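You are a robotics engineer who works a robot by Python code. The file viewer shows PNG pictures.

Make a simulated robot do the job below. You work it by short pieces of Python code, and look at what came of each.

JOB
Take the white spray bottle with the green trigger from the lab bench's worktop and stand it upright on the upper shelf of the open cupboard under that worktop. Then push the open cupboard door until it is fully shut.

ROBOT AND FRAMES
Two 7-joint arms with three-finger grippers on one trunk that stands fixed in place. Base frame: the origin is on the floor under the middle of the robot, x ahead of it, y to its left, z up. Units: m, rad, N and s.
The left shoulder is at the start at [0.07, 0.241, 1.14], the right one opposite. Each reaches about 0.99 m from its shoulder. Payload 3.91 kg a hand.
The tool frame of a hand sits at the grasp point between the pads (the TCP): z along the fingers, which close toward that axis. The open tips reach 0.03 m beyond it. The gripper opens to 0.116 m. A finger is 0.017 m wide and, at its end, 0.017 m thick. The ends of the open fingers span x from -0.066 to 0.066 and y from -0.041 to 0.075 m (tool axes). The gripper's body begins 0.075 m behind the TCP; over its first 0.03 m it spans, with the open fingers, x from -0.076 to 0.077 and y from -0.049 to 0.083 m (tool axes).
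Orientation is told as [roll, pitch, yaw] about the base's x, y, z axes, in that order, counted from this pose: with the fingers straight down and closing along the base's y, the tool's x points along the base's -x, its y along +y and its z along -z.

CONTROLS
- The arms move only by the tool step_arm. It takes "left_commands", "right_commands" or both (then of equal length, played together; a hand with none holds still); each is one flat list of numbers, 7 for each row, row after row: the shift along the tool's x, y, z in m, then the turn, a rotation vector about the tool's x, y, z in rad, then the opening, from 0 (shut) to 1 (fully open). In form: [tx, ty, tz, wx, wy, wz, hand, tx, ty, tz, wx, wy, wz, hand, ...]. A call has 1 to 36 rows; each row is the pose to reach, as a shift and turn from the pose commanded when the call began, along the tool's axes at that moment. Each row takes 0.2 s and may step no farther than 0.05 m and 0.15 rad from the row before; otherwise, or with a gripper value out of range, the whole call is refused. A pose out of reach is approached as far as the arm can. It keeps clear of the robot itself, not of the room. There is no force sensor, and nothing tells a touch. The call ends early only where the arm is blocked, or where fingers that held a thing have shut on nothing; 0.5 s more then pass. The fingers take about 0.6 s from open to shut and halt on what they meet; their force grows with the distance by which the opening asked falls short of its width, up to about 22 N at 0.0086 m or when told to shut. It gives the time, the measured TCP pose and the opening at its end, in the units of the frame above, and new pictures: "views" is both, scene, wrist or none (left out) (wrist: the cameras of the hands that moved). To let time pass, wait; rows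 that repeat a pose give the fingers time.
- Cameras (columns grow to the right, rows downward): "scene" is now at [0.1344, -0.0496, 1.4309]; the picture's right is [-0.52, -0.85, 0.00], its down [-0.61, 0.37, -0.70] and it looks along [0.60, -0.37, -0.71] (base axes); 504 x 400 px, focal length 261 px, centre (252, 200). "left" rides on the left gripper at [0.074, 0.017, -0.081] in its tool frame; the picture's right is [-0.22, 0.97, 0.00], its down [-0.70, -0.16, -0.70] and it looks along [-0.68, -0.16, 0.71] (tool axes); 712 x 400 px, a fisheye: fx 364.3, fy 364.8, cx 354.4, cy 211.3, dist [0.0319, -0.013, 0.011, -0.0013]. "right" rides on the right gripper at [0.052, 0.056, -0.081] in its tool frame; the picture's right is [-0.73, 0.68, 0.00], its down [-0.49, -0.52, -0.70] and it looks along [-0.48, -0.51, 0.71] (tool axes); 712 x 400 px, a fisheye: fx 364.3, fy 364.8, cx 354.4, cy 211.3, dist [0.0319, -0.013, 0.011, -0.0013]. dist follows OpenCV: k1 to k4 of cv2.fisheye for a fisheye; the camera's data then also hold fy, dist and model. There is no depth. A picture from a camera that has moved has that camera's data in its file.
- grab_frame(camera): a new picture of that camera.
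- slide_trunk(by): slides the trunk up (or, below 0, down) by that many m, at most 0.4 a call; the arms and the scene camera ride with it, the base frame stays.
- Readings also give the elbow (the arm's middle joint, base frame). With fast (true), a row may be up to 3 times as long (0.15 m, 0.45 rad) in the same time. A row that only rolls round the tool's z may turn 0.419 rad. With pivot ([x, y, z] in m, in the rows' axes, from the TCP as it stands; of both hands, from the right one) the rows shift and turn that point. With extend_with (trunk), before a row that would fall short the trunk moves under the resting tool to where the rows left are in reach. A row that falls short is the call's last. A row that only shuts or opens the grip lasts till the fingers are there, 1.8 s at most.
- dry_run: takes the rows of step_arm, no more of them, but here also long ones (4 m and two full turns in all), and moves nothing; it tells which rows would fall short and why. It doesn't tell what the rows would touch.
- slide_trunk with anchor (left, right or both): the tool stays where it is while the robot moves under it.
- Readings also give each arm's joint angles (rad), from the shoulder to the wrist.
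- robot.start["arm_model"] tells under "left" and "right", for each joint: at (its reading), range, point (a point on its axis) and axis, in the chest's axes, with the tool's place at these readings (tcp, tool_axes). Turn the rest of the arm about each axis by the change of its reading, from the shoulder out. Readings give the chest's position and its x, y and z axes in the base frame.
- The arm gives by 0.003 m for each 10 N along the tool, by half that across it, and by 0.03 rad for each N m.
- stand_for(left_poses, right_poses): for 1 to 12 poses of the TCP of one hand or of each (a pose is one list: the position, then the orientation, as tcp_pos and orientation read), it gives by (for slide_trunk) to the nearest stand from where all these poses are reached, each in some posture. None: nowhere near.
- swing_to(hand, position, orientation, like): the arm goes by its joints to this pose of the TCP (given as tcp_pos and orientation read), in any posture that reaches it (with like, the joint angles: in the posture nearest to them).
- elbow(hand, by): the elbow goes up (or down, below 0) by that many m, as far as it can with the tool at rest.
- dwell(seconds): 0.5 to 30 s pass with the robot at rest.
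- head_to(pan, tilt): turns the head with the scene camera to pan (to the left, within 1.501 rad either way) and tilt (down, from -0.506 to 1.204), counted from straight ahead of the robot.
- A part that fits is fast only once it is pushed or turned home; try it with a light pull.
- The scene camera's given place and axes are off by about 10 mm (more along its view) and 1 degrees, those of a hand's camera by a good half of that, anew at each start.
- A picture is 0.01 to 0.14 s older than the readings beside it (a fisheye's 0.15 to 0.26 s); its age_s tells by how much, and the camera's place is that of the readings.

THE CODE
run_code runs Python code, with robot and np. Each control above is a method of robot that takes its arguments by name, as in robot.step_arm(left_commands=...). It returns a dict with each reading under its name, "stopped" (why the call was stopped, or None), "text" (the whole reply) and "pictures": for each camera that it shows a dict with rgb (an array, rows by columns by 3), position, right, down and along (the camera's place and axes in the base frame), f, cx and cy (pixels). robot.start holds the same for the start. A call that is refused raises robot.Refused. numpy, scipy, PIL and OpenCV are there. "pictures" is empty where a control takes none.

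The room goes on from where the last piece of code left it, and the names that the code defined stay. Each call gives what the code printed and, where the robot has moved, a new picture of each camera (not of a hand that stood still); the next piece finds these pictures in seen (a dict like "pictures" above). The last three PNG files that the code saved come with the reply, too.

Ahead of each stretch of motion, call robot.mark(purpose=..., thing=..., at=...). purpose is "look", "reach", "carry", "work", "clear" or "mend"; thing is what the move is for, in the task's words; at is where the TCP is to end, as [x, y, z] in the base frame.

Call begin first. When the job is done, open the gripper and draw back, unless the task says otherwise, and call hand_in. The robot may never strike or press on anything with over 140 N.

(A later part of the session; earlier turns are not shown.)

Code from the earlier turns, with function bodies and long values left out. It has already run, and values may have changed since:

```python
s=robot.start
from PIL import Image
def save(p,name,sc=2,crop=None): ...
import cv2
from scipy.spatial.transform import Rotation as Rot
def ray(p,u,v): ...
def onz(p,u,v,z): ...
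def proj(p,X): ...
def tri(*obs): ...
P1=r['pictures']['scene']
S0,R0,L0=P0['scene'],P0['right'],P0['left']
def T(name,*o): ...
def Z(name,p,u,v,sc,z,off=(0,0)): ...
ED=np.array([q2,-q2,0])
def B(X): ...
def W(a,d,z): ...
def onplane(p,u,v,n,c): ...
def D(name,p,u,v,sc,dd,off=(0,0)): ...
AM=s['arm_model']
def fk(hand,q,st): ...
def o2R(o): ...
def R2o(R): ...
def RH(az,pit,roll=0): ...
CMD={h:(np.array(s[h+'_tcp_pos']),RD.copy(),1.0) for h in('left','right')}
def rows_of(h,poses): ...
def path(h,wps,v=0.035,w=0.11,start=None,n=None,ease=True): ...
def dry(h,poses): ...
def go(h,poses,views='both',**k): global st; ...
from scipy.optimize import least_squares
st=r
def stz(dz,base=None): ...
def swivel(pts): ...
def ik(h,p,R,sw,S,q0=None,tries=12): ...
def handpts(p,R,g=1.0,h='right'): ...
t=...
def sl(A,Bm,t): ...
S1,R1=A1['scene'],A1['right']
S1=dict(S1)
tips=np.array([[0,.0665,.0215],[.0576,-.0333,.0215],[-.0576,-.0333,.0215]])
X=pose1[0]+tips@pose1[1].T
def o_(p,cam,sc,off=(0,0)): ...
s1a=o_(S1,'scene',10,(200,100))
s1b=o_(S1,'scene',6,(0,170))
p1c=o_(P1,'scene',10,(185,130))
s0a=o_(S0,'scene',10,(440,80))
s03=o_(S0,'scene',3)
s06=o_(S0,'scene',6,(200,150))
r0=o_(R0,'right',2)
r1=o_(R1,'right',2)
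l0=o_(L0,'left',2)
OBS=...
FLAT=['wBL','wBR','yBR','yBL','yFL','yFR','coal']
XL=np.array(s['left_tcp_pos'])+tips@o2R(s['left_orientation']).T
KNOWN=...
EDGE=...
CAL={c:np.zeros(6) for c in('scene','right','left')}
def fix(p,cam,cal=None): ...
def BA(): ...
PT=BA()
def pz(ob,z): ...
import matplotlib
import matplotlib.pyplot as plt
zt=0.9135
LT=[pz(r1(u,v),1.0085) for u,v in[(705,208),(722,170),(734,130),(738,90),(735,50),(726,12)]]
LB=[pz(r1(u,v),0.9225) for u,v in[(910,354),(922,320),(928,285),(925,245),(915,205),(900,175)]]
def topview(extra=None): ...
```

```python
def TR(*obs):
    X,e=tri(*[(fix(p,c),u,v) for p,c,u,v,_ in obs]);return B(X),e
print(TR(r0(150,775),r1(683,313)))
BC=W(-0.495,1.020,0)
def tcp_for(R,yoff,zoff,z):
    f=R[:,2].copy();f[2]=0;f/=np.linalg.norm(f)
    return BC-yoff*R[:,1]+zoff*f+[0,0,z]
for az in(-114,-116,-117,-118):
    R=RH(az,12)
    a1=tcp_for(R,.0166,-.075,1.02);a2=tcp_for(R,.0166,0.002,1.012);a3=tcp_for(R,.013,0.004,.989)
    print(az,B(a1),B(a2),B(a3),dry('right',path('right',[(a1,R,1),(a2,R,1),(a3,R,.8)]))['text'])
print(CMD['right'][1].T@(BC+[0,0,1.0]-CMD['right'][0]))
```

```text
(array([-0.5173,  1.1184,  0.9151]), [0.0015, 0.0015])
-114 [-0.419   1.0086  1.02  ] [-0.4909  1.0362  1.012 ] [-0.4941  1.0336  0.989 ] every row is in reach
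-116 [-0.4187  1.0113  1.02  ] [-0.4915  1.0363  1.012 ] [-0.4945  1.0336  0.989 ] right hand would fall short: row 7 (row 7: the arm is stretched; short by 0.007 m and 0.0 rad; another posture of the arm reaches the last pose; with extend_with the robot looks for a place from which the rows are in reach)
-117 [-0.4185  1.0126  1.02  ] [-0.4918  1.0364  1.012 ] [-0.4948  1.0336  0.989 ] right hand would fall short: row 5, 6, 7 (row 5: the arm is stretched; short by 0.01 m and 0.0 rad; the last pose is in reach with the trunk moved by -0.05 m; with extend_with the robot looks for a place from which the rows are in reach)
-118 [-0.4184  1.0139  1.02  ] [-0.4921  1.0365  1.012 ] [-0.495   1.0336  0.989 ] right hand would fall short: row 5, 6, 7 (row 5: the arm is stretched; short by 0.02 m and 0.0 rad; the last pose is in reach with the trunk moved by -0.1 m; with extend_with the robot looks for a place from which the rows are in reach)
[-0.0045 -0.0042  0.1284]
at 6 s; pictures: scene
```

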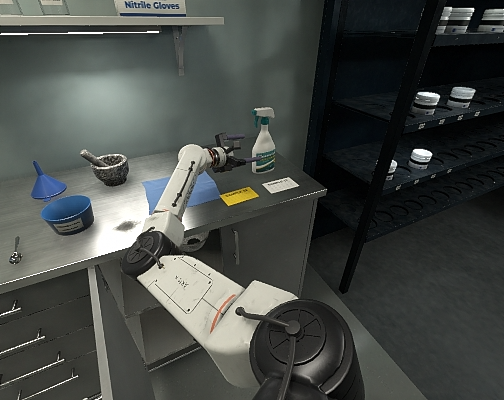

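```python
qs=np.array(st['right_joint angles']);print(qs,np.degrees(swivel(fk('right',qs,st)[2])))
for nm,p,R,dz in[('place',W(-0.05,0.93,0.61),RH(-45,12),-0.2),('preplace',W(-0.07,0.69,0.63),RH(-45,12),-0.2),('top',W(-0.15,0.69,1.0),RH(-70,12),0)]:
    for sw in(-180,-165,-150,-135,-110,0,60,90,120,150):
        for q in ik('right',p,R,np.radians(sw),stz(dz),qs,6): print(nm,sw,q.round(2),B(fk('right',q,stz(dz))[2][3]).round(2))
```

```text
[ 1.234  0.318 -1.827  1.101 -2.435  0.902  0.866] -117.08721674665274
place -180 [ 0.17  0.13 -2.51  1.63 -0.45  0.58  0.15] [-0.11  0.33  0.58]
place -165 [ 0.3  -0.02 -2.34  1.63 -0.27  0.53 -0.23] [-0.04  0.32  0.59]
place -150 [ 0.45 -0.14 -2.16  1.63 -0.07  0.52 -0.66] [0.02 0.33 0.61]
place -135 [ 0.63 -0.23 -1.95  1.63  0.1   0.56 -1.08] [0.08 0.34 0.65]
place -110 [ 0.96 -0.29 -1.57  1.63  0.26  0.68 -1.68] [0.14 0.38 0.73]
place 0 [ 1.96  0.6  -0.23  1.63 -2.62 -1.3   0.32] [-0.07  0.58  1.02]
place 0 [ 1.96  0.6  -0.23  1.63 -0.2   1.3   2.74] [-0.07  0.58  1.02]
place 60 [ 1.54  1.34  0.89  1.63 -0.57  1.27  1.92] [-0.3   0.55  0.91]
preplace 0 [ 2.04  0.53 -0.25  2.31 -2.23 -2.09  0.78] [-0.05  0.57  1.06]
preplace 0 [ 2.05  0.53 -0.26  2.31 -0.51  2.09  2.5 ] [-0.05  0.57  1.06]
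preplace 90 [ 2.26  1.98  0.15  2.31 -1.08  1.65  1.37] [-0.43  0.4   0.82]
preplace 120 [ 2.41  2.46  0.22  2.31 -1.06  1.29  1.11] [-0.41  0.27  0.71]
at 6 s; pictures: none, as the robot has not moved
```

```python
RG=RH(-114,12)
a1=tcp_for(RG,.0166,-.075,1.015)
robot.mark(purpose="reach",thing="white spray bottle",at=[float(x) for x in tcp_for(RG,.013,.004,.989)])
go('right',path('right',[(a1,RG,1)],n=4))
A2=dict(st['pictures']);S2,R2=A2['scene'],A2['right']
def bottle_pts(c,yaw=-133.5,Rm=None):
    t=np.linspace(0,2*np.pi,60);n=2.5;out=[]
    for h,A,Bt,n in[(0.008,.052,.028,2.5),(0.095,.052,.028,2.5),(.19,.014,.014,2),(.215,.017,.017,2)]:
        out.append(np.stack([A*np.sign(np.cos(t))*np.abs(np.cos(t))**(2/n),Bt*np.sign(np.sin(t))*np.abs(np.sin(t))**(2/n),t*0+h],1))
    out.append(np.stack([np.linspace(-.055,.035,20),np.zeros(20),np.full(20,.268)],1))
    Rm=Rot.from_euler('z',yaw,degrees=True).as_matrix() if Rm is None else Rm
    return c+np.vstack(out)@Rm.T
def over(p,cam,pts,name,sc=2,crop=None,gam=1):
    im=Image.fromarray((255*(p['rgb']/255.)**gam).astype(np.uint8));off=np.zeros(2)
    if crop: im=im.crop(crop);off=np.array(crop[:2])
    im=np.array(im.resize((int(im.width*sc),int(im.height*sc)),Image.LANCZOS))
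    if pts is not None:
        for u,v in (proj(fix(p,cam),pts)-off)*sc:
            if abs(u)<1e4 and abs(v)<1e4: cv2.circle(im,(int(u),int(v)),2,(255,0,0),-1)
    Image.fromarray(im).save(name)
bp=bottle_pts(BC+[0,0,zt])
over(R2,'right',bp,'a.png');over(S2,'scene',bp,'b.png',10,(200,100,320,200))
```

```text
clock: 7.8
left_tcp_pos: [0.6469, -0.0765, 0.9706]
left_orientation: [0.003, 0.002, -0.001]
left_width: 0.116
left_joint angles: [2.236, -0.143, 0.668, 1.244, -0.119, -1.311, 1.14]
left_elbow: [0.3691, 0.1678, 1.3444]
right_tcp_pos: [0.4163, -1.0099, 1.0158]
right_orientation: [0.004, 1.361, 1.159]
right_width: 0.1161
right_joint angles: [1.211, 0.478, -1.836, 0.894, -2.412, 0.888, 0.934]
right_elbow: [0.3689, -0.441, 1.0366]
right joints allow a turn about the tool's z of: [2.269, -4.014]
trunk travel left (down, up): [-0.677, 0.163]
chest position: [0.0052, -0.0024, 1.1396]
chest axes: [[1.0, 0.0001, -0.0045], [-0.0001, 1.0, 0.0026], [0.0045, -0.0026, 1.0]]
head pan, tilt: [-1.25, 0.599]
stopped None err [-0.0006 -0.0004  0.0008] [0.0007 0.0006 0.0032]
at 8 s; pictures: scene, right, a.png, b.png
```

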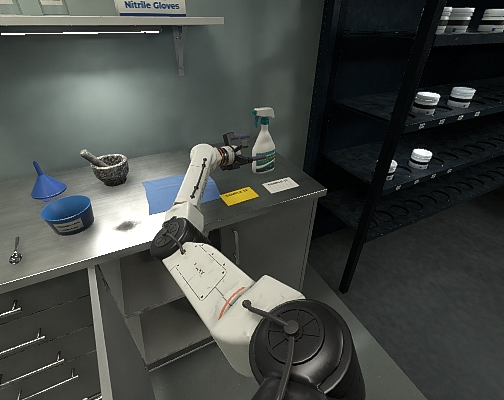

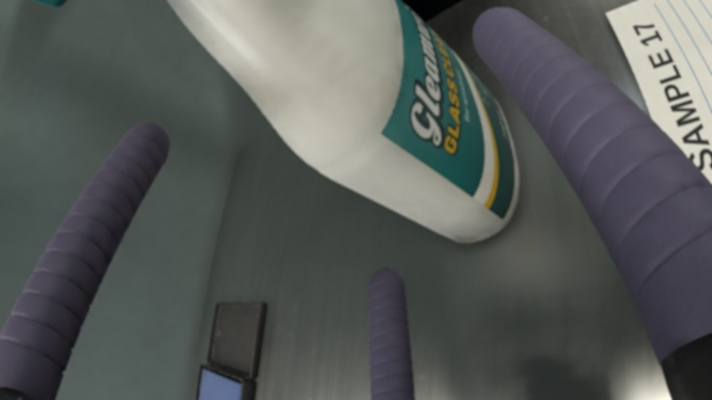

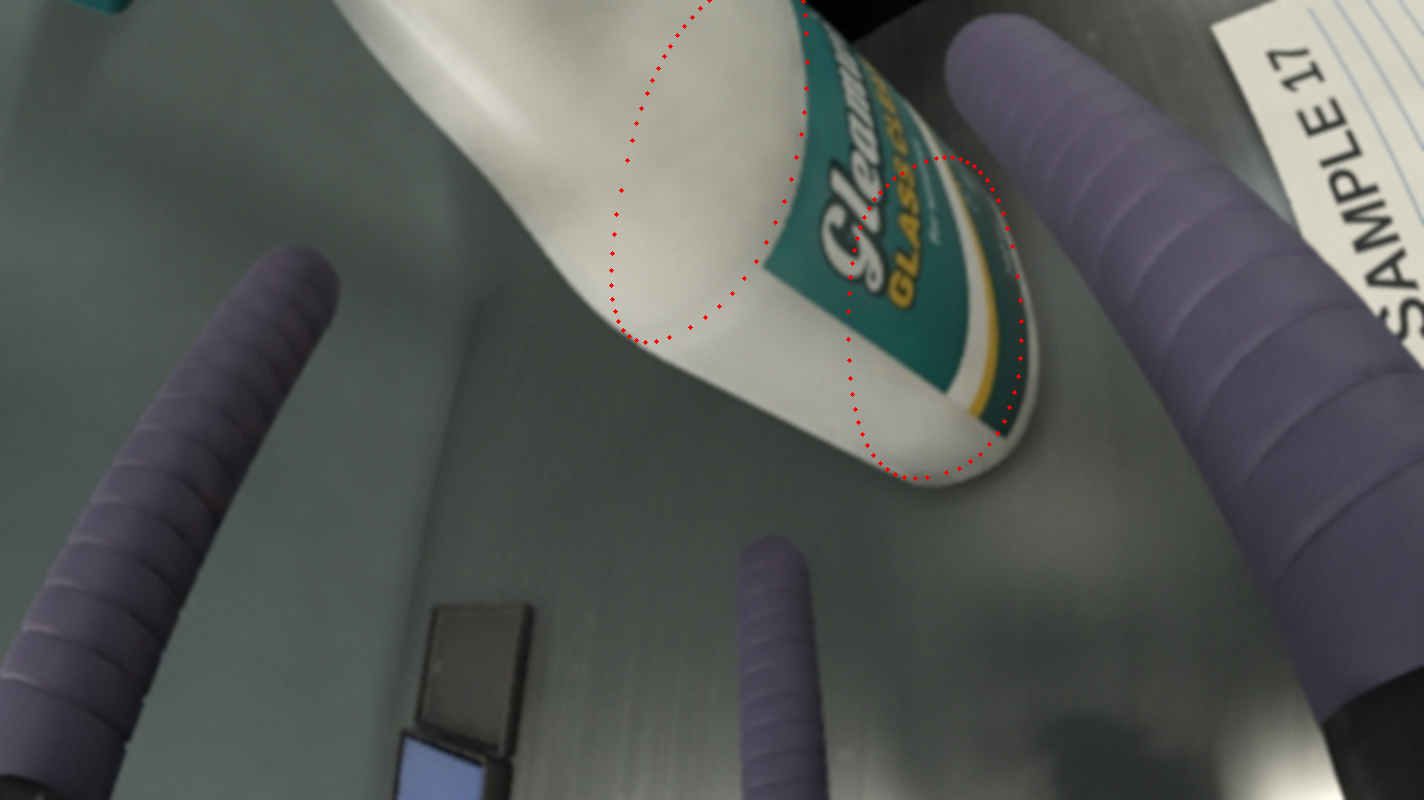

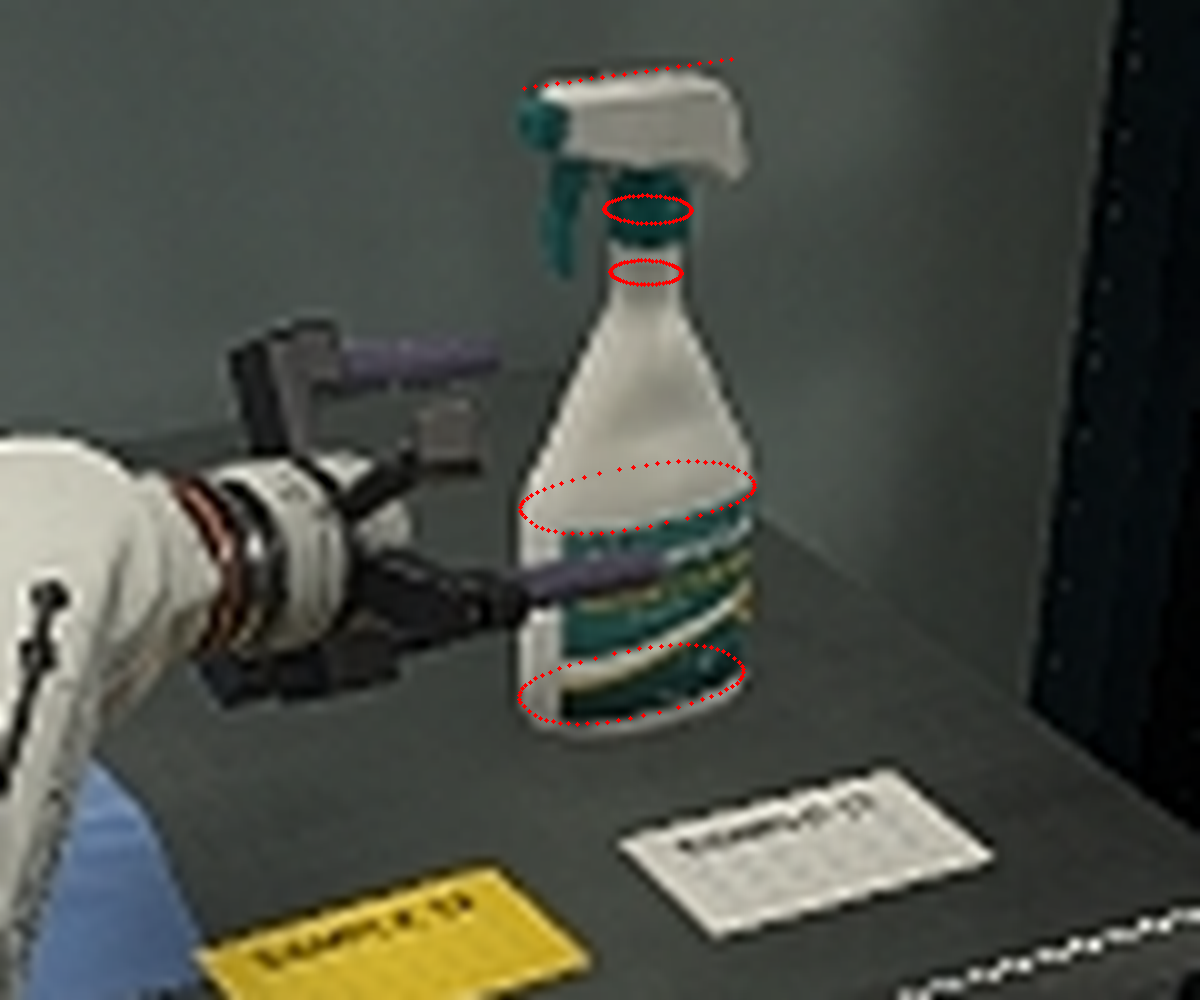

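```python
a2=tcp_for(RG,.016,-.012,1.002);a3=tcp_for(RG,.0125,.004,.989)
ps=path('right',[(a2,RG,1)],n=4,ease=False)+[(tcp_for(RG,.015,0,.996),RG,.93),(tcp_for(RG,.0135,.004,.991),RG,.84),(a3,RG,.76),(a3,RG,.68),(a3,RG,0.0)]
print(dry('right',ps)['text'])
go('right',ps)
A3=dict(st['pictures']);S3,R3=A3['scene'],A3['right']
bp=bottle_pts(BC+[0,0,zt],-114)
over(R3,'right',bp,'a.png');over(S3,'scene',bp,'b.png',10,(200,100,320,200))
```

```text
every row is in reach
clock: 10.2
left_tcp_pos: [0.6469, -0.0766, 0.9706]
left_orientation: [0.003, 0.002, -0.001]
left_width: 0.116
left_joint angles: [2.236, -0.143, 0.668, 1.244, -0.119, -1.311, 1.14]
left_elbow: [0.3691, 0.1678, 1.3444]
right_tcp_pos: [0.3812, -1.0817, 0.9889]
right_orientation: [-0.02, 1.358, 1.133]
right_width: 0.0858
right_joint angles: [1.187, 0.791, -1.911, 0.443, -2.435, 0.96, 1.121]
right_elbow: [0.2953, -0.5272, 1.0611]
right joints allow a turn about the tool's z of: [1.92, -4.189]
trunk travel left (down, up): [-0.677, 0.163]
chest position: [0.0044, -0.0042, 1.1403]
chest axes: [[1.0, 0.0, -0.0042], [0.0, 1.0, 0.0031], [0.0042, -0.0031, 1.0]]
head pan, tilt: [-1.25, 0.599]
stopped None err [ 0.0002 -0.0017 -0.0001] [ 0.0013 -0.0052  0.0006]
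at 10 s; pictures: scene, right, a.png, b.png
```

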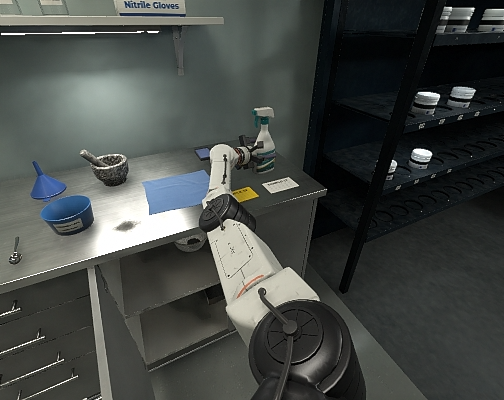

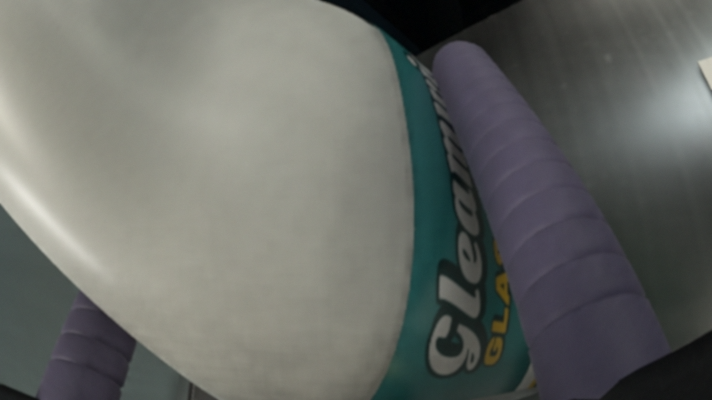

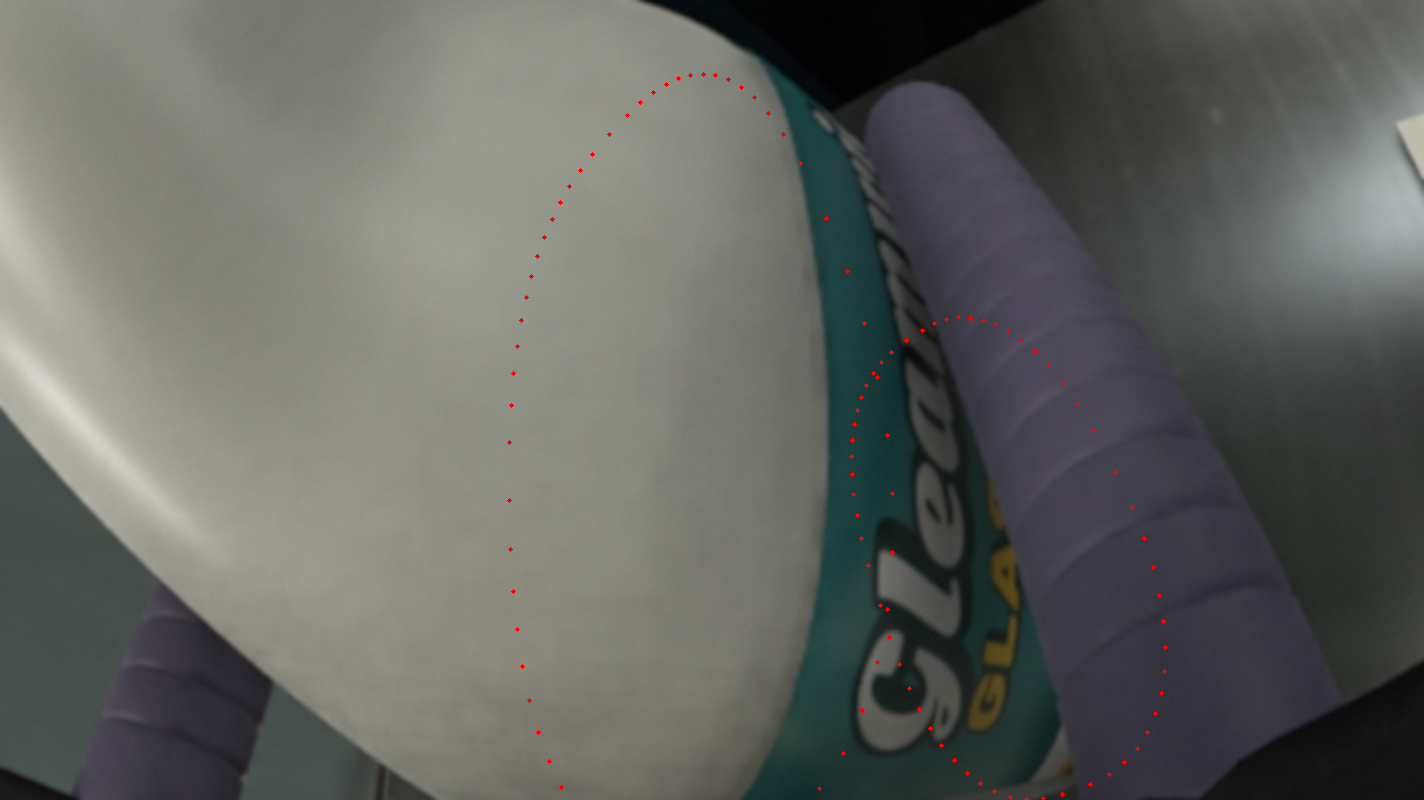

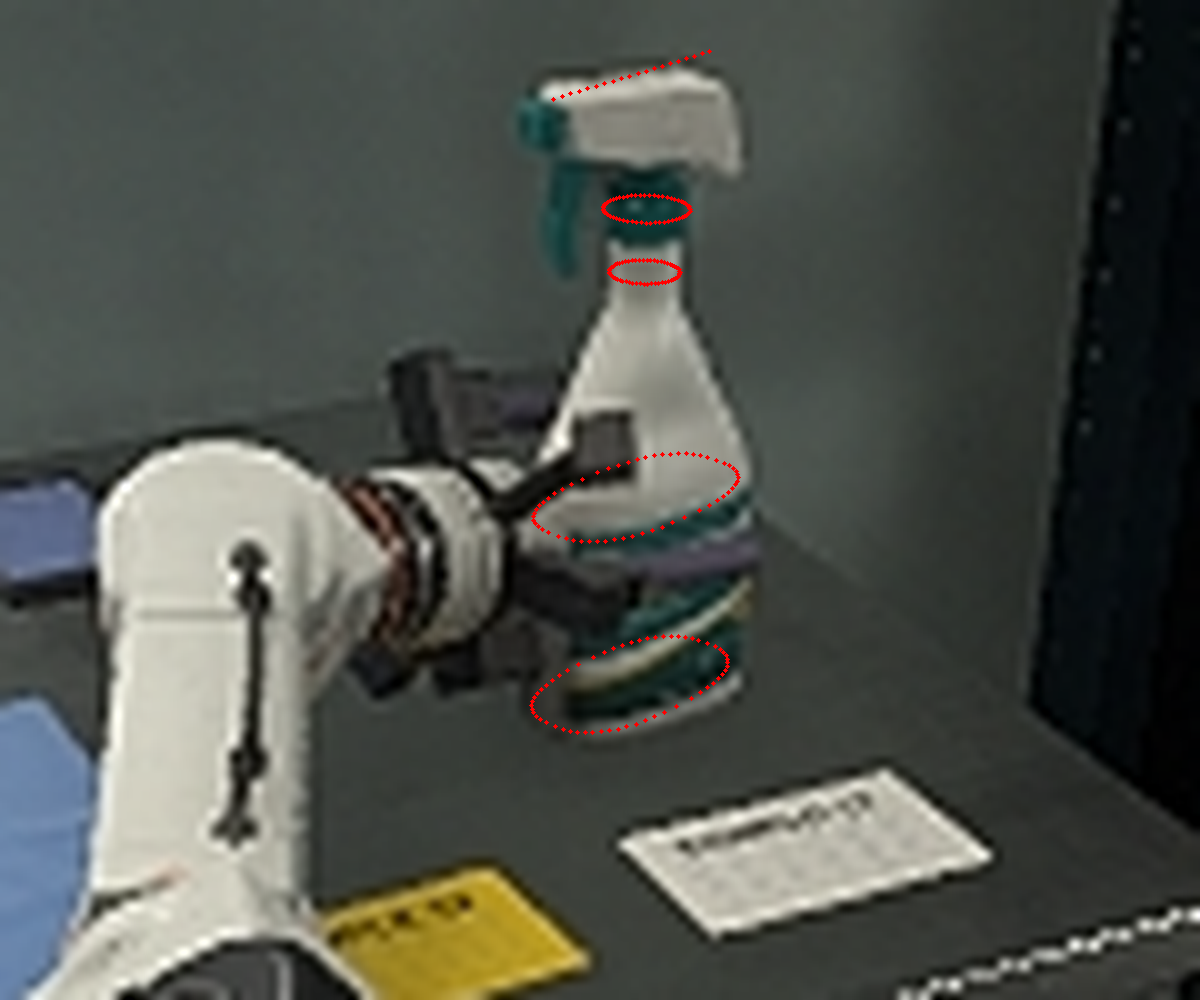

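```python
GR=dict(p=np.array(st['right_tcp_pos']),R=o2R(st['right_orientation']))
Rb0=Rot.from_euler('z',-128,degrees=True).as_matrix()
BT=(GR['R'].T@(BC+[0,0,zt]-GR['p']),GR['R'].T@Rb0)
qs=np.array(st['right_joint angles']);print(qs,np.degrees(swivel(fk('right',qs,st)[2])))
def jac(h,q,S):
    p,R,_=fk(h,q,S);J=np.zeros((6,7))
    for i in range(7):
        dq=q.copy();dq[i]+=1e-5;p2,R2_,_=fk(h,dq,S);J[:3,i]=(p2-p)/1e-5;J[3:,i]=Rot.from_matrix(R2_@R.T).as_rotvec()/1e-5
    return p,R,J
def sim(h,q,poses,S,wt=None):
    q=np.array(q,float);lo,hi=np.array(AM[h]['range']).T;out=[]
    for p,R,g in poses:
        for it in range(6):
            a,b,J=jac(h,q,S);e=np.r_[p-a,Rot.from_matrix(R@b.T).as_rotvec()]
            w=np.clip(np.minimum(q-lo,hi-q)/.4,.02,1)*(1 if wt is None else wt)
            dq=w*(J.T@np.linalg.solve((J*w)@J.T+1e-5*np.eye(6),e));q=np.clip(q+dq*(.5 if it<2 else 1),lo,hi)
        out.append(q.copy())
    return out
def show(h,qq,S,step=2):
    for q in qq[::step]+[qq[-1]]:
        p,R,pts=fk(h,q,S);print(B(p).round(2),q.round(2),'sw',round(np.degrees(swivel(pts))),'elb',B(pts[3]).round(2))
print(sim('right',[1.234,0.318,-1.827,1.101,-2.435,0.902,0.866],[(a1,RG,1),(a2,RG,1),(a3,RG,1)],st))
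ps=path('right',[(a3+[0,0,.035]-.015*RG[:,2],RG,0),(W(-.50,.85,1.035),RH(-105,12),0),(W(-.48,.68,1.02),RH(-95,12),0),(W(-.40,.67,.80),RH(-80,12),0),(W(-.25,.67,.66),RH(-60,12),0),(W(-.07,.70,.63),RH(-45,12),0),(W(-.05,.93,.62),RH(-45,12),0)])
show('right',sim('right',qs,ps,st),st)
over(S3,'scene',None,'a.png',6,(60,200,260,400),.7)
```

```text
[ 1.187  0.791 -1.911  0.443 -2.435  0.96   1.121] -127.51429952092461
[array([ 1.2093,  0.4869, -1.8421,  0.8583, -2.4346,  0.9089,  0.9561]), array([ 1.2048,  0.7252, -1.8895,  0.5249, -2.4621,  0.9601,  1.0803]), array([ 1.1961,  0.8093, -1.9156,  0.3874, -2.4791,  0.988 ,  1.1497])]
[-0.49  1.03  1.  ] [ 1.21  0.78 -1.92  0.45 -2.45  0.98  1.1 ] sw -127 elb [-0.16  0.58  1.06]
[-0.48  1.01  1.03] [ 1.23  0.6  -1.83  0.8  -2.37  0.82  0.92] sw -120 elb [-0.09  0.58  1.05]
[-0.49  0.94  1.03] [ 1.33  0.38 -1.62  1.28 -2.17  0.44  0.65] sw -104 elb [-0.01  0.57  1.06]
[-0.5   0.86  1.03] [ 1.81  0.33 -1.3   1.64 -2.09 -0.19  0.37] sw -67 elb [0.01 0.56 1.21]
[-0.5   0.78  1.03] [ 2.15  0.35 -1.2   1.94 -2.35 -0.61  0.56] sw -46 elb [-0.03  0.54  1.32]
[-0.49  0.71  1.03] [ 2.31  0.36 -1.22  2.19 -2.5  -0.91  0.75] sw -38 elb [-0.05  0.51  1.36]
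[-0.47  0.67  1.01] [ 2.35  0.38 -1.22  2.31 -2.54 -1.12  0.85] sw -36 elb [-0.07  0.51  1.37]
[-0.45  0.67  0.96] [ 2.29  0.5  -1.1   2.32 -2.46 -1.35  0.92] sw -35 elb [-0.09  0.54  1.33]
[-0.43  0.67  0.87] [ 2.16  0.68 -0.89  2.24 -2.33 -1.6   0.96] sw -31 elb [-0.14  0.57  1.27]
[-0.4   0.67  0.8 ] [ 2.02  0.85 -0.67  2.13 -2.26 -1.81  0.95] sw -25 elb [-0.17  0.58  1.22]
[-0.36  0.67  0.75] [ 1.84  0.97 -0.43  2.05 -2.27 -2.    0.93] sw -18 elb [-0.2   0.58  1.16]
[-0.31  0.67  0.69] [ 1.59  1.01 -0.14  1.96 -2.28 -2.12  0.9 ] sw -12 elb [-0.21  0.58  1.11]
[-0.25  0.67  0.66] [ 1.43  0.93  0.03  1.89 -2.27 -2.18  0.89] sw -10 elb [-0.18  0.58  1.08]
[-0.18  0.67  0.64] [ 1.38  0.84  0.12  1.86 -2.25 -2.22  0.85] sw -2 elb [-0.15  0.58  1.06]
[-0.11  0.68  0.63] [ 1.37  0.72  0.18  1.82 -2.25 -2.19  0.77] sw 6 elb [-0.1   0.58  1.05]
[-0.06  0.71  0.63] [ 1.4   0.63  0.16  1.73 -2.31 -2.05  0.67] sw 7 elb [-0.07  0.58  1.06]
[-0.04  0.77  0.62] [ 1.42  0.58  0.13  1.6  -2.36 -1.84  0.56] sw 5 elb [-0.05  0.58  1.06]
[-0.03  0.84  0.62] [ 1.41  0.55  0.08  1.4  -2.44 -1.59  0.47] sw 0 elb [-0.04  0.57  1.06]
[-0.05  0.91  0.62] [ 1.35  0.55  0.03  1.16 -2.53 -1.33  0.4 ] sw -6 elb [-0.05  0.57  1.04]
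[-0.05  0.93  0.62] [ 1.33  0.55  0.02  1.09 -2.54 -1.26  0.38] sw -8 elb [-0.05  0.57  1.03]
at 10 s; pictures: a.png
```

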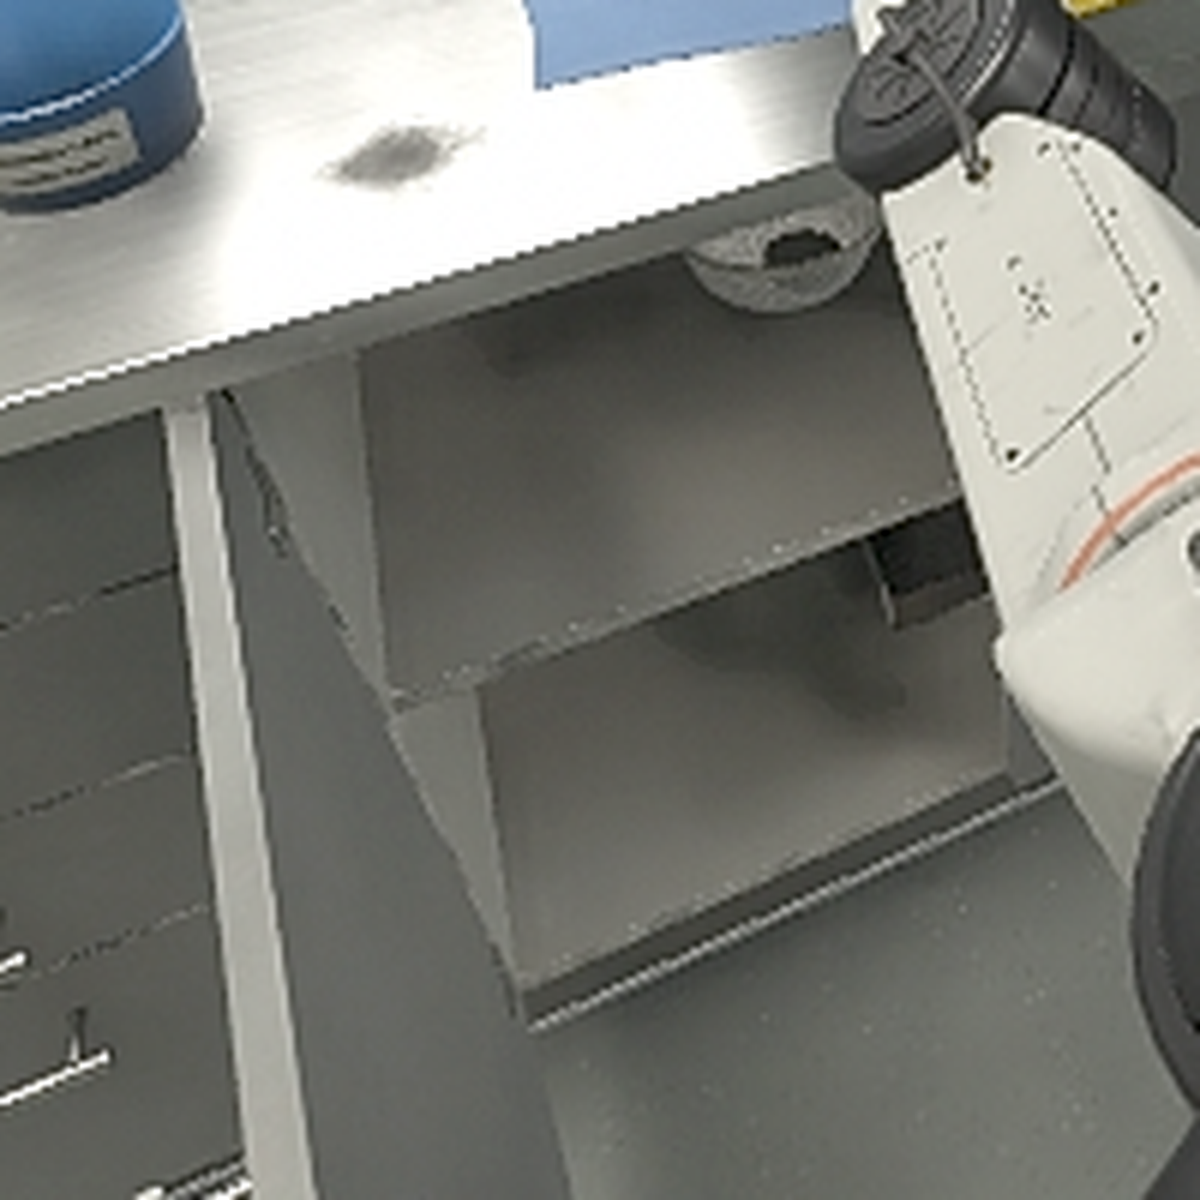

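```python
robot.mark(purpose="carry",thing="white spray bottle",at=[float(x) for x in W(-.02,.94,.61)])
ps=path('right',[(a3+[0,0,.03]-.008*RG[:,2],RG,0),(W(-.495,.95,1.035),RH(-110,12),0),(W(-.50,.86,1.035),RH(-105,12),0)],v=.028)
print(len(ps),dry('right',ps)['text'])
go('right',ps)
def held(st):
    p=np.array(st['right_tcp_pos']);R=o2R(st['right_orientation']);return bottle_pts(p+R@BT[0],Rm=R@BT[1])
A4=dict(st['pictures']);S4,R4=A4['scene'],A4['right']
over(S4,'scene',held(st),'b.png',9,(210,90,350,210))
```

```text
10 every row is in reach
clock: 13.6
left_tcp_pos: [0.6476, -0.078, 0.9709]
left_orientation: [0.003, 0.002, -0.001]
left_width: 0.116
left_joint angles: [2.238, -0.143, 0.668, 1.243, -0.115, -1.314, 1.14]
left_elbow: [0.3708, 0.1702, 1.3436]
right_tcp_pos: [0.254, -0.9607, 1.0346]
right_orientation: [-0.004, 1.363, 1.309]
right_width: 0.0818
right_joint angles: [1.885, 0.339, -1.276, 1.67, -2.14, -0.257, 0.4]
right_elbow: [0.3925, -0.3932, 1.237]
right joints allow a turn about the tool's z of: [3.316, -4.189]
trunk travel left (down, up): [-0.677, 0.163]
chest position: [0.004, -0.0044, 1.1375]
chest axes: [[1.0, 0.0, -0.0043], [0.0, 1.0, 0.0037], [0.0043, -0.0037, 1.0]]
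head pan, tilt: [-1.25, 0.599]
stopped None err [-0.0006  0.001  -0.0004] [-0.0018 -0.0004  0.0039]
at 14 s; pictures: scene, right, b.png
```

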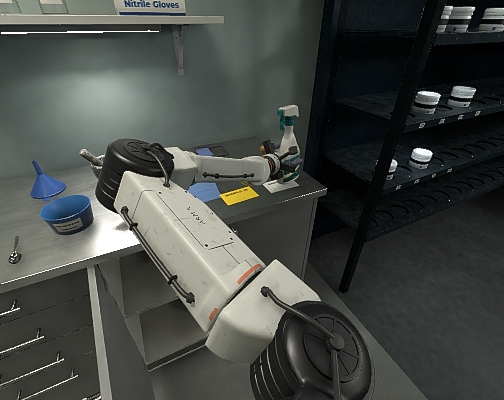

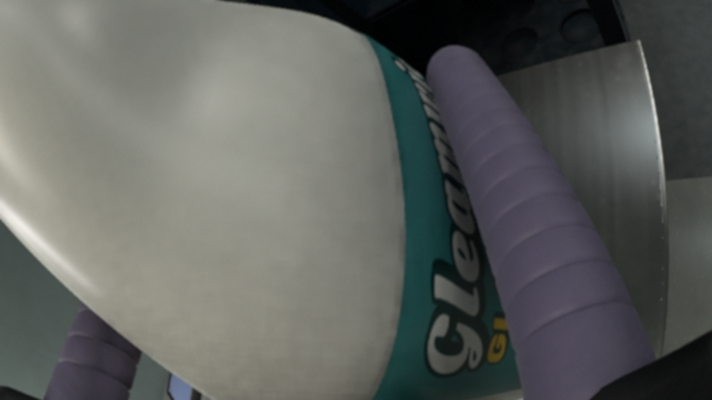

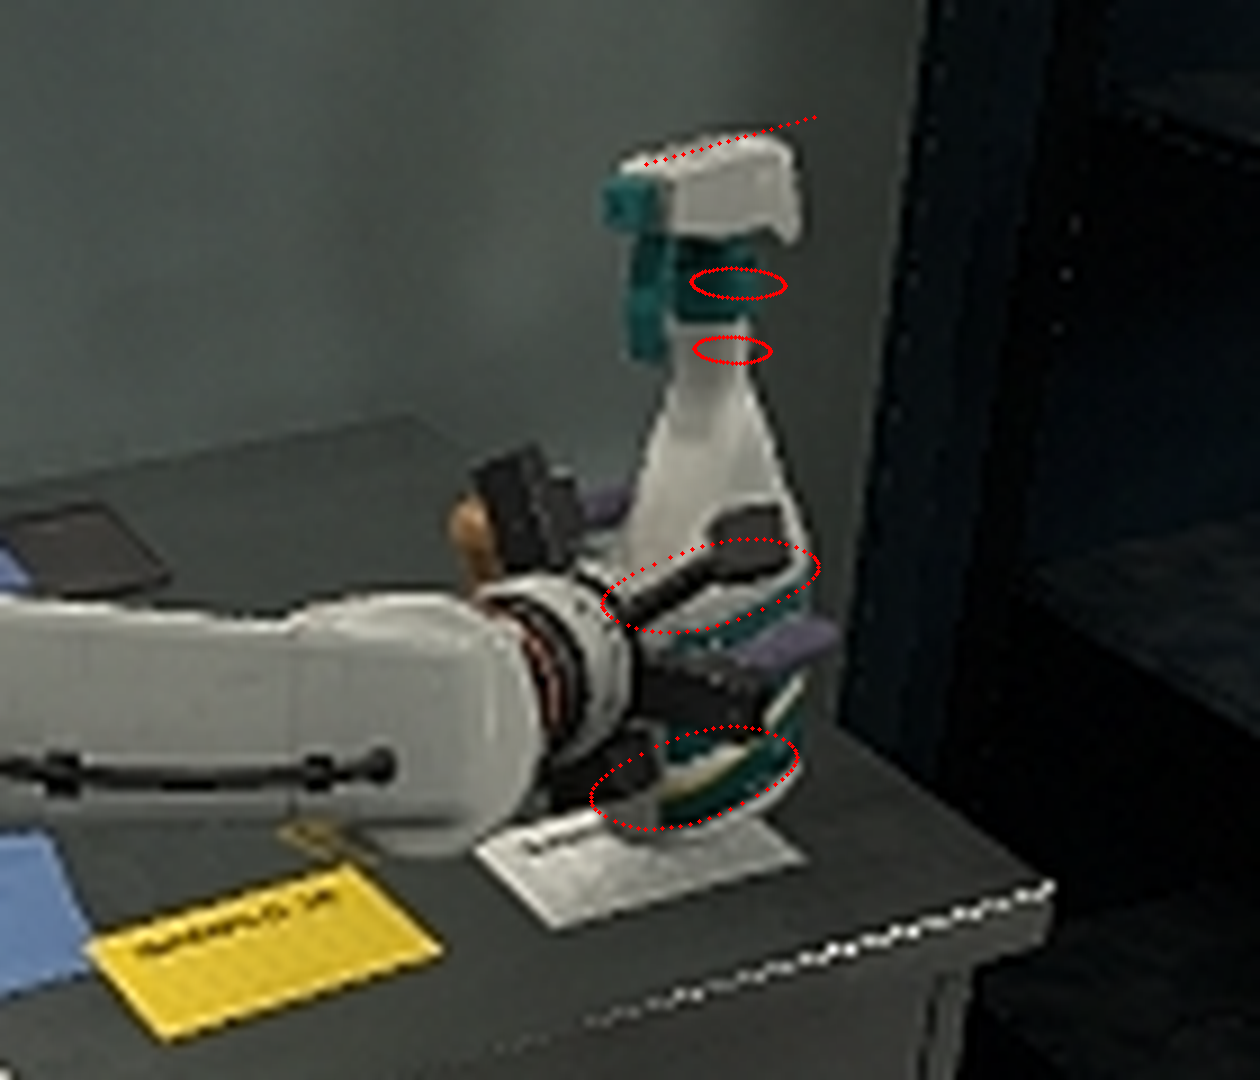

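```python
qs=np.array(st['right_joint angles'])
for endp,az,dz in[((-.47,.67,.95),-92,-.3),((-.55,.67,.90),-85,-.27),((-.42,.67,.90),-75,-.27)]:
    psA=path('right',[(W(-.50,.70,1.03),RH(-97,12,3),0),(W(*endp),RH(az,12,3),0)])
    qa=sim('right',qs,psA,st);print(endp,dry('right',psA)['text']);show('right',qa[-1:],st,5)
    S_=stz(dz);c=(psA[-1][0]+[0,0,dz],psA[-1][1],0)
    psC=path('right',[(W(-.25,.67,.63),RH(-60,12,3),0),(W(-.03,.71,.625),RH(-45,12,3),0),(W(-.0,.94,.615),RH(-45,12,3),0)],start=c)
    show('right',sim('right',qa[-1],psC,S_),S_,4)
over(S4,'scene',None,'a.png',20,(225,165,275,205))
over(R4,'right',held(st),'b.png')
```

```text
(-0.47, 0.67, 0.95) every row is in reach
[-0.47  0.67  0.95] [ 2.3   0.52 -1.11  2.28 -2.44 -1.3   0.93] sw -34 elb [-0.1   0.54  1.33]
[-0.47  0.67  0.95] [ 2.3   0.52 -1.11  2.28 -2.44 -1.3   0.93] sw -34 elb [-0.1   0.54  1.33]
[-0.46  0.67  0.65] [ 2.3   0.52 -1.09  2.3  -2.44 -1.34  0.94] sw -33 elb [-0.1   0.54  1.03]
[-0.33  0.67  0.64] [ 2.31  0.46 -0.93  2.47 -2.42 -1.71  1.03] sw -28 elb [-0.08  0.53  1.04]
[-0.2   0.69  0.63] [ 2.32  0.38 -0.68  2.51 -2.34 -1.88  0.97] sw -18 elb [-0.05  0.52  1.05]
[-0.06  0.69  0.63] [ 2.33  0.24 -0.37  2.48 -2.21 -1.79  0.77] sw -7 elb [0.   0.49 1.06]
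[0.01 0.78 0.62] [ 2.3   0.22 -0.32  2.21 -2.31 -1.49  0.55] sw -6 elb [0.02 0.49 1.05]
[0.   0.92 0.62] [ 2.18  0.31 -0.39  1.78 -2.51 -1.13  0.39] sw -9 elb [0.   0.53 1.01]
[0.   0.94 0.62] [ 2.16  0.33 -0.4   1.73 -2.53 -1.09  0.38] sw -10 elb [-0.    0.53  1.  ]
(-0.55, 0.67, 0.9) every row is in reach
[-0.55  0.67  0.9 ] [ 2.38  0.85 -1.24  2.08 -2.67 -1.48  0.98] sw -31 elb [-0.22  0.55  1.29]
[-0.55  0.67  0.9 ] [ 2.38  0.85 -1.24  2.08 -2.67 -1.48  0.98] sw -31 elb [-0.22  0.55  1.29]
[-0.54  0.67  0.63] [ 2.39  0.84 -1.23  2.1  -2.66 -1.51  0.98] sw -31 elb [-0.22  0.55  1.02]
[-0.41  0.66  0.63] [ 2.46  0.77 -1.09  2.33 -2.59 -1.79  0.93] sw -22 elb [-0.2   0.54  1.05]
[-0.27  0.67  0.63] [ 2.5   0.73 -0.85  2.46 -2.49 -1.97  0.8 ] sw -7 elb [-0.19  0.53  1.06]
[-0.13  0.68  0.63] [ 2.46  0.75 -0.46  2.49 -2.33 -2.08  0.59] sw 14 elb [-0.18  0.54  1.05]
[-0.02  0.73  0.62] [ 2.34  0.67 -0.18  2.33 -2.33 -1.9   0.39] sw 21 elb [-0.13  0.55  1.04]
[0.01 0.85 0.62] [ 2.26  0.61 -0.15  1.97 -2.45 -1.49  0.19] sw 16 elb [-0.1   0.55  1.03]
[-0.    0.94  0.62] [ 2.17  0.62 -0.17  1.69 -2.57 -1.22  0.12] sw 12 elb [-0.09  0.56  1.01]
(-0.42, 0.67, 0.9) every row is in reach
[-0.42  0.67  0.9 ] [ 2.38  0.74 -1.06  2.3  -2.56 -1.73  0.97] sw -25 elb [-0.18  0.54  1.31]
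[-0.42  0.67  0.9 ] [ 2.38  0.74 -1.06  2.3  -2.56 -1.73  0.97] sw -25 elb [-0.18  0.54  1.31]
[-0.41  0.67  0.63] [ 2.39  0.73 -1.05  2.32 -2.55 -1.76  0.97] sw -24 elb [-0.18  0.54  1.04]
[-0.28  0.67  0.63] [ 2.43  0.69 -0.84  2.46 -2.46 -1.96  0.87] sw -12 elb [-0.17  0.54  1.06]
[-0.13  0.68  0.63] [ 2.4   0.67 -0.46  2.49 -2.29 -2.06  0.68] sw 8 elb [-0.14  0.54  1.06]
[-0.02  0.72  0.62] [ 2.32  0.58 -0.2   2.33 -2.29 -1.87  0.47] sw 15 elb [-0.1   0.54  1.05]
[0.01 0.85 0.62] [ 2.24  0.54 -0.19  1.97 -2.43 -1.47  0.26] sw 11 elb [-0.07  0.55  1.04]
[-0.    0.94  0.62] [ 2.16  0.56 -0.22  1.69 -2.56 -1.2   0.18] sw 7 elb [-0.07  0.56  1.01]
at 14 s; pictures: scene, a.png, b.png
```

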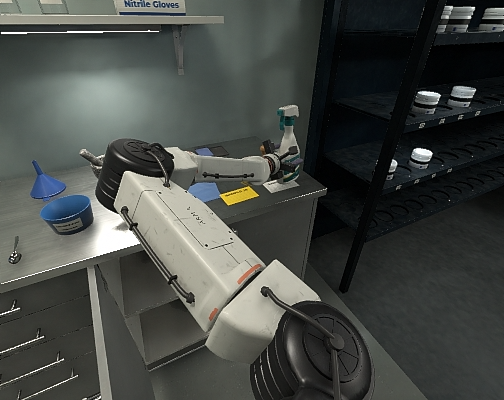

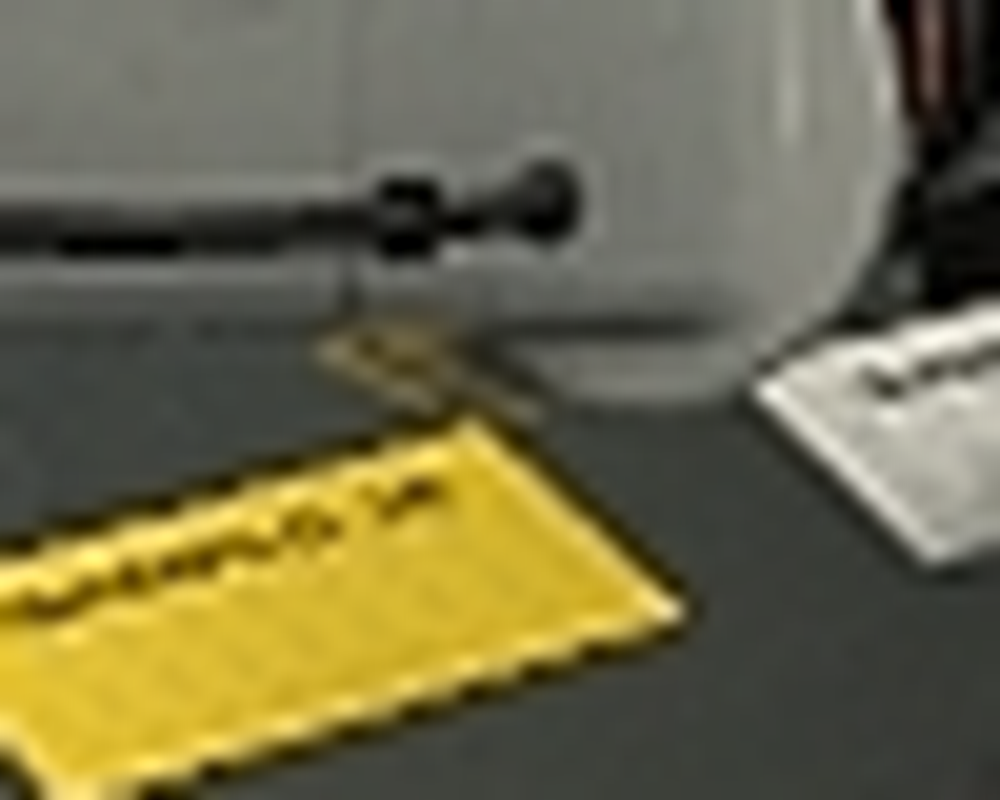

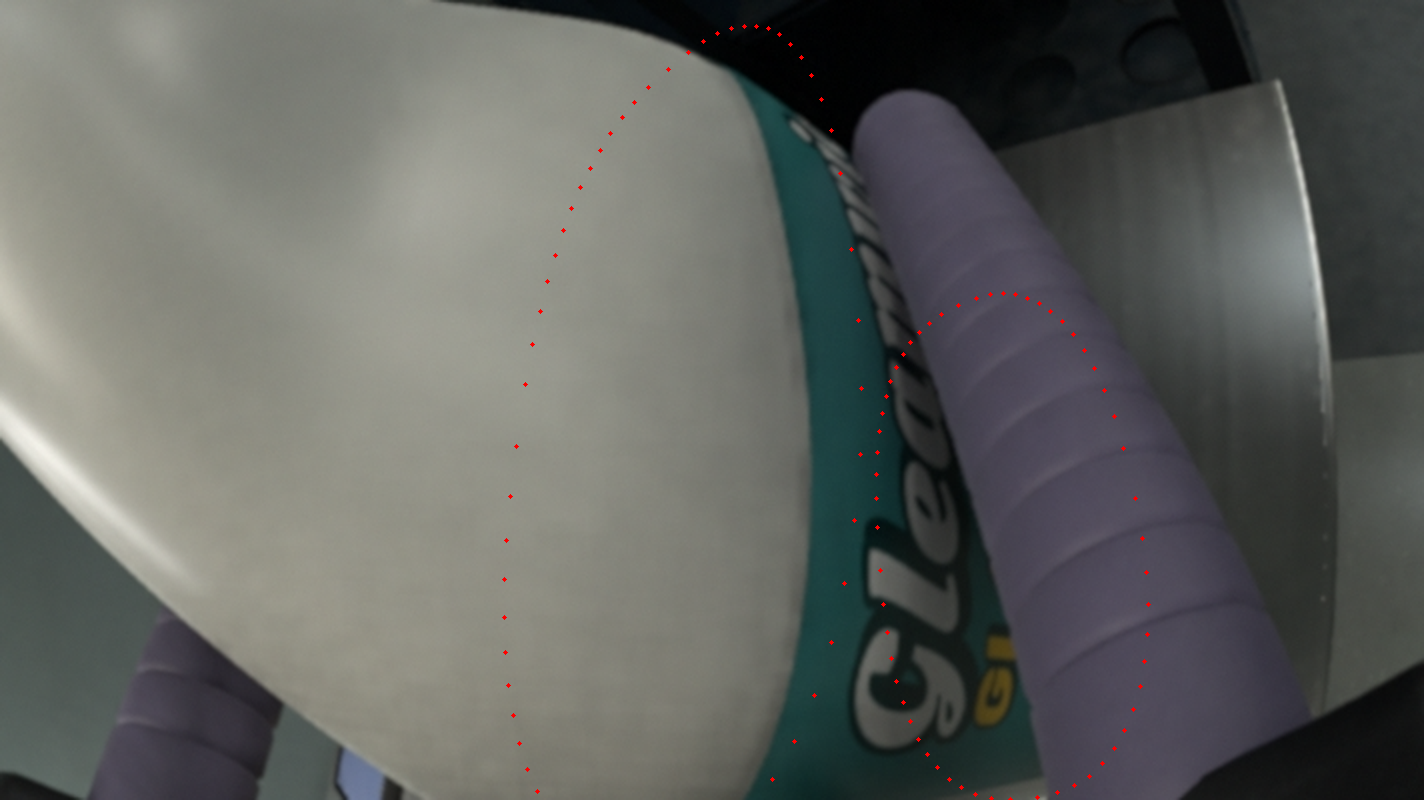

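```python
psA=path('right',[(W(-.50,.71,1.025),RH(-93,12,1),0),(W(-.47,.67,.92),RH(-72,12,2.5),0)])
show('right',sim('right',qs,psA,st),st,3)
for p,R,g in psA:
    b=bottle_pts(p+R@BT[0],Rm=R@BT[1]);print((b@ED).max().round(3),b[:,2].min().round(3),end=' | ')
o=dry('right',psA);print(o['text'])
assert o['text'].startswith('every')
go('right',psA,views='scene')
S5=st['pictures']['scene'];st5=st
assert st['stopped'] is None and st['right_width']>.07
print(B(st['right_elbow']))
assert B(st['right_elbow'])[0]<0
def slide(by,**k):
    global st
    z0=st['trunk travel left (down, up)'][1];st=robot.slide_trunk(by=by,**k);dz=z0-st['trunk travel left (down, up)'][1]
    for h in CMD:
        if k.get('anchor') not in(h,'both'): CMD[h]=(CMD[h][0]+[0,0,dz],)+tuple(CMD[h][1:])
    print(st['text'],dz,[np.array(st[h+'_tcp_pos'])-CMD[h][0] for h in CMD])
slide(-0.28)
S6=robot.grab_frame(camera='scene')['pictures']['scene'];st6=st
over(S5,'scene',held(st5),'a.png',3);over(S6,'scene',held(st),'b.png',3,gam=.8)
```

```text
[-0.5   0.84  1.03] [ 1.94  0.34 -1.25  1.71 -2.19 -0.33  0.43] sw -58 elb [-0.01  0.56  1.25]
[-0.51  0.74  1.03] [ 2.31  0.4  -1.24  2.07 -2.53 -0.83  0.7 ] sw -38 elb [-0.07  0.52  1.35]
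[-0.49  0.69  1.  ] [ 2.48  0.52 -1.29  2.26 -2.73 -1.29  0.89] sw -30 elb [-0.13  0.51  1.37]
[-0.47  0.67  0.92] [ 2.49  0.78 -1.27  2.23 -2.79 -1.7   0.99] sw -28 elb [-0.21  0.53  1.32]
[-0.47  0.67  0.92] [ 2.49  0.78 -1.27  2.23 -2.79 -1.7   0.99] sw -28 elb [-0.21  0.53  1.32]
0.863 0.967 | 0.834 0.967 | 0.797 0.965 | 0.766 0.963 | 0.743 0.959 | 0.729 0.952 | 0.719 0.93 | 0.711 0.894 | 0.707 0.866 | 0.706 0.851 | every row is in reach
clock: 16.1
left_tcp_pos: [0.6478, -0.0776, 0.971]
left_orientation: [0.003, 0.002, -0.001]
left_width: 0.116
left_joint angles: [2.232, -0.143, 0.667, 1.237, -0.117, -1.314, 1.138]
left_elbow: [0.3734, 0.1679, 1.3426]
right_tcp_pos: [0.1402, -0.8062, 0.9212]
right_orientation: [-0.228, 1.355, 1.658]
right_width: 0.0818
right_joint angles: [2.496, 0.791, -1.286, 2.238, -2.798, -1.712, 1.009]
right_elbow: [0.2228, -0.5264, 1.3228]
right joints allow a turn about the tool's z of: [2.094, -6.283]
trunk travel left (down, up): [-0.677, 0.163]
chest position: [0.0037, -0.0038, 1.1396]
chest axes: [[1.0, 0.0001, -0.0032], [-0.0001, 1.0, 0.0037], [0.0032, -0.0037, 1.0]]
head pan, tilt: [-1.25, 0.599]
stopped None err [-0.0012 -0.0001  0.0012] [ 0.0024 -0.0052  0.005 ]
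[-0.2147  0.5298  1.3228]
clock: 19.9
left_tcp_pos: [0.6468, -0.0772, 0.6927]
left_orientation: [0.003, 0.0, -0.001]
left_width: 0.116
left_joint angles: [2.234, -0.147, 0.665, 1.232, -0.11, -1.318, 1.136]
left_elbow: [0.3744, 0.1683, 1.0635]
right_tcp_pos: [0.1393, -0.8056, 0.6411]
right_orientation: [-0.222, 1.355, 1.664]
right_width: 0.0818
right_joint angles: [2.489, 0.787, -1.285, 2.236, -2.794, -1.709, 1.012]
right_elbow: [0.2251, -0.5262, 1.0429]
trunk travel left (down, up): [-0.397, 0.443]
chest position: [0.0021, -0.003, 0.859]
chest axes: [[1.0, 0.0, -0.0032], [0.0, 1.0, 0.0036], [0.0032, -0.0036, 1.0]]
head pan, tilt: [-1.25, 0.599] -0.28 [array([-0.0004, -0.0004,  0.0021]), array([-0.0021,  0.0005,  0.0011])]
at 20 s; pictures: scene, right, left, a.png, b.png
```

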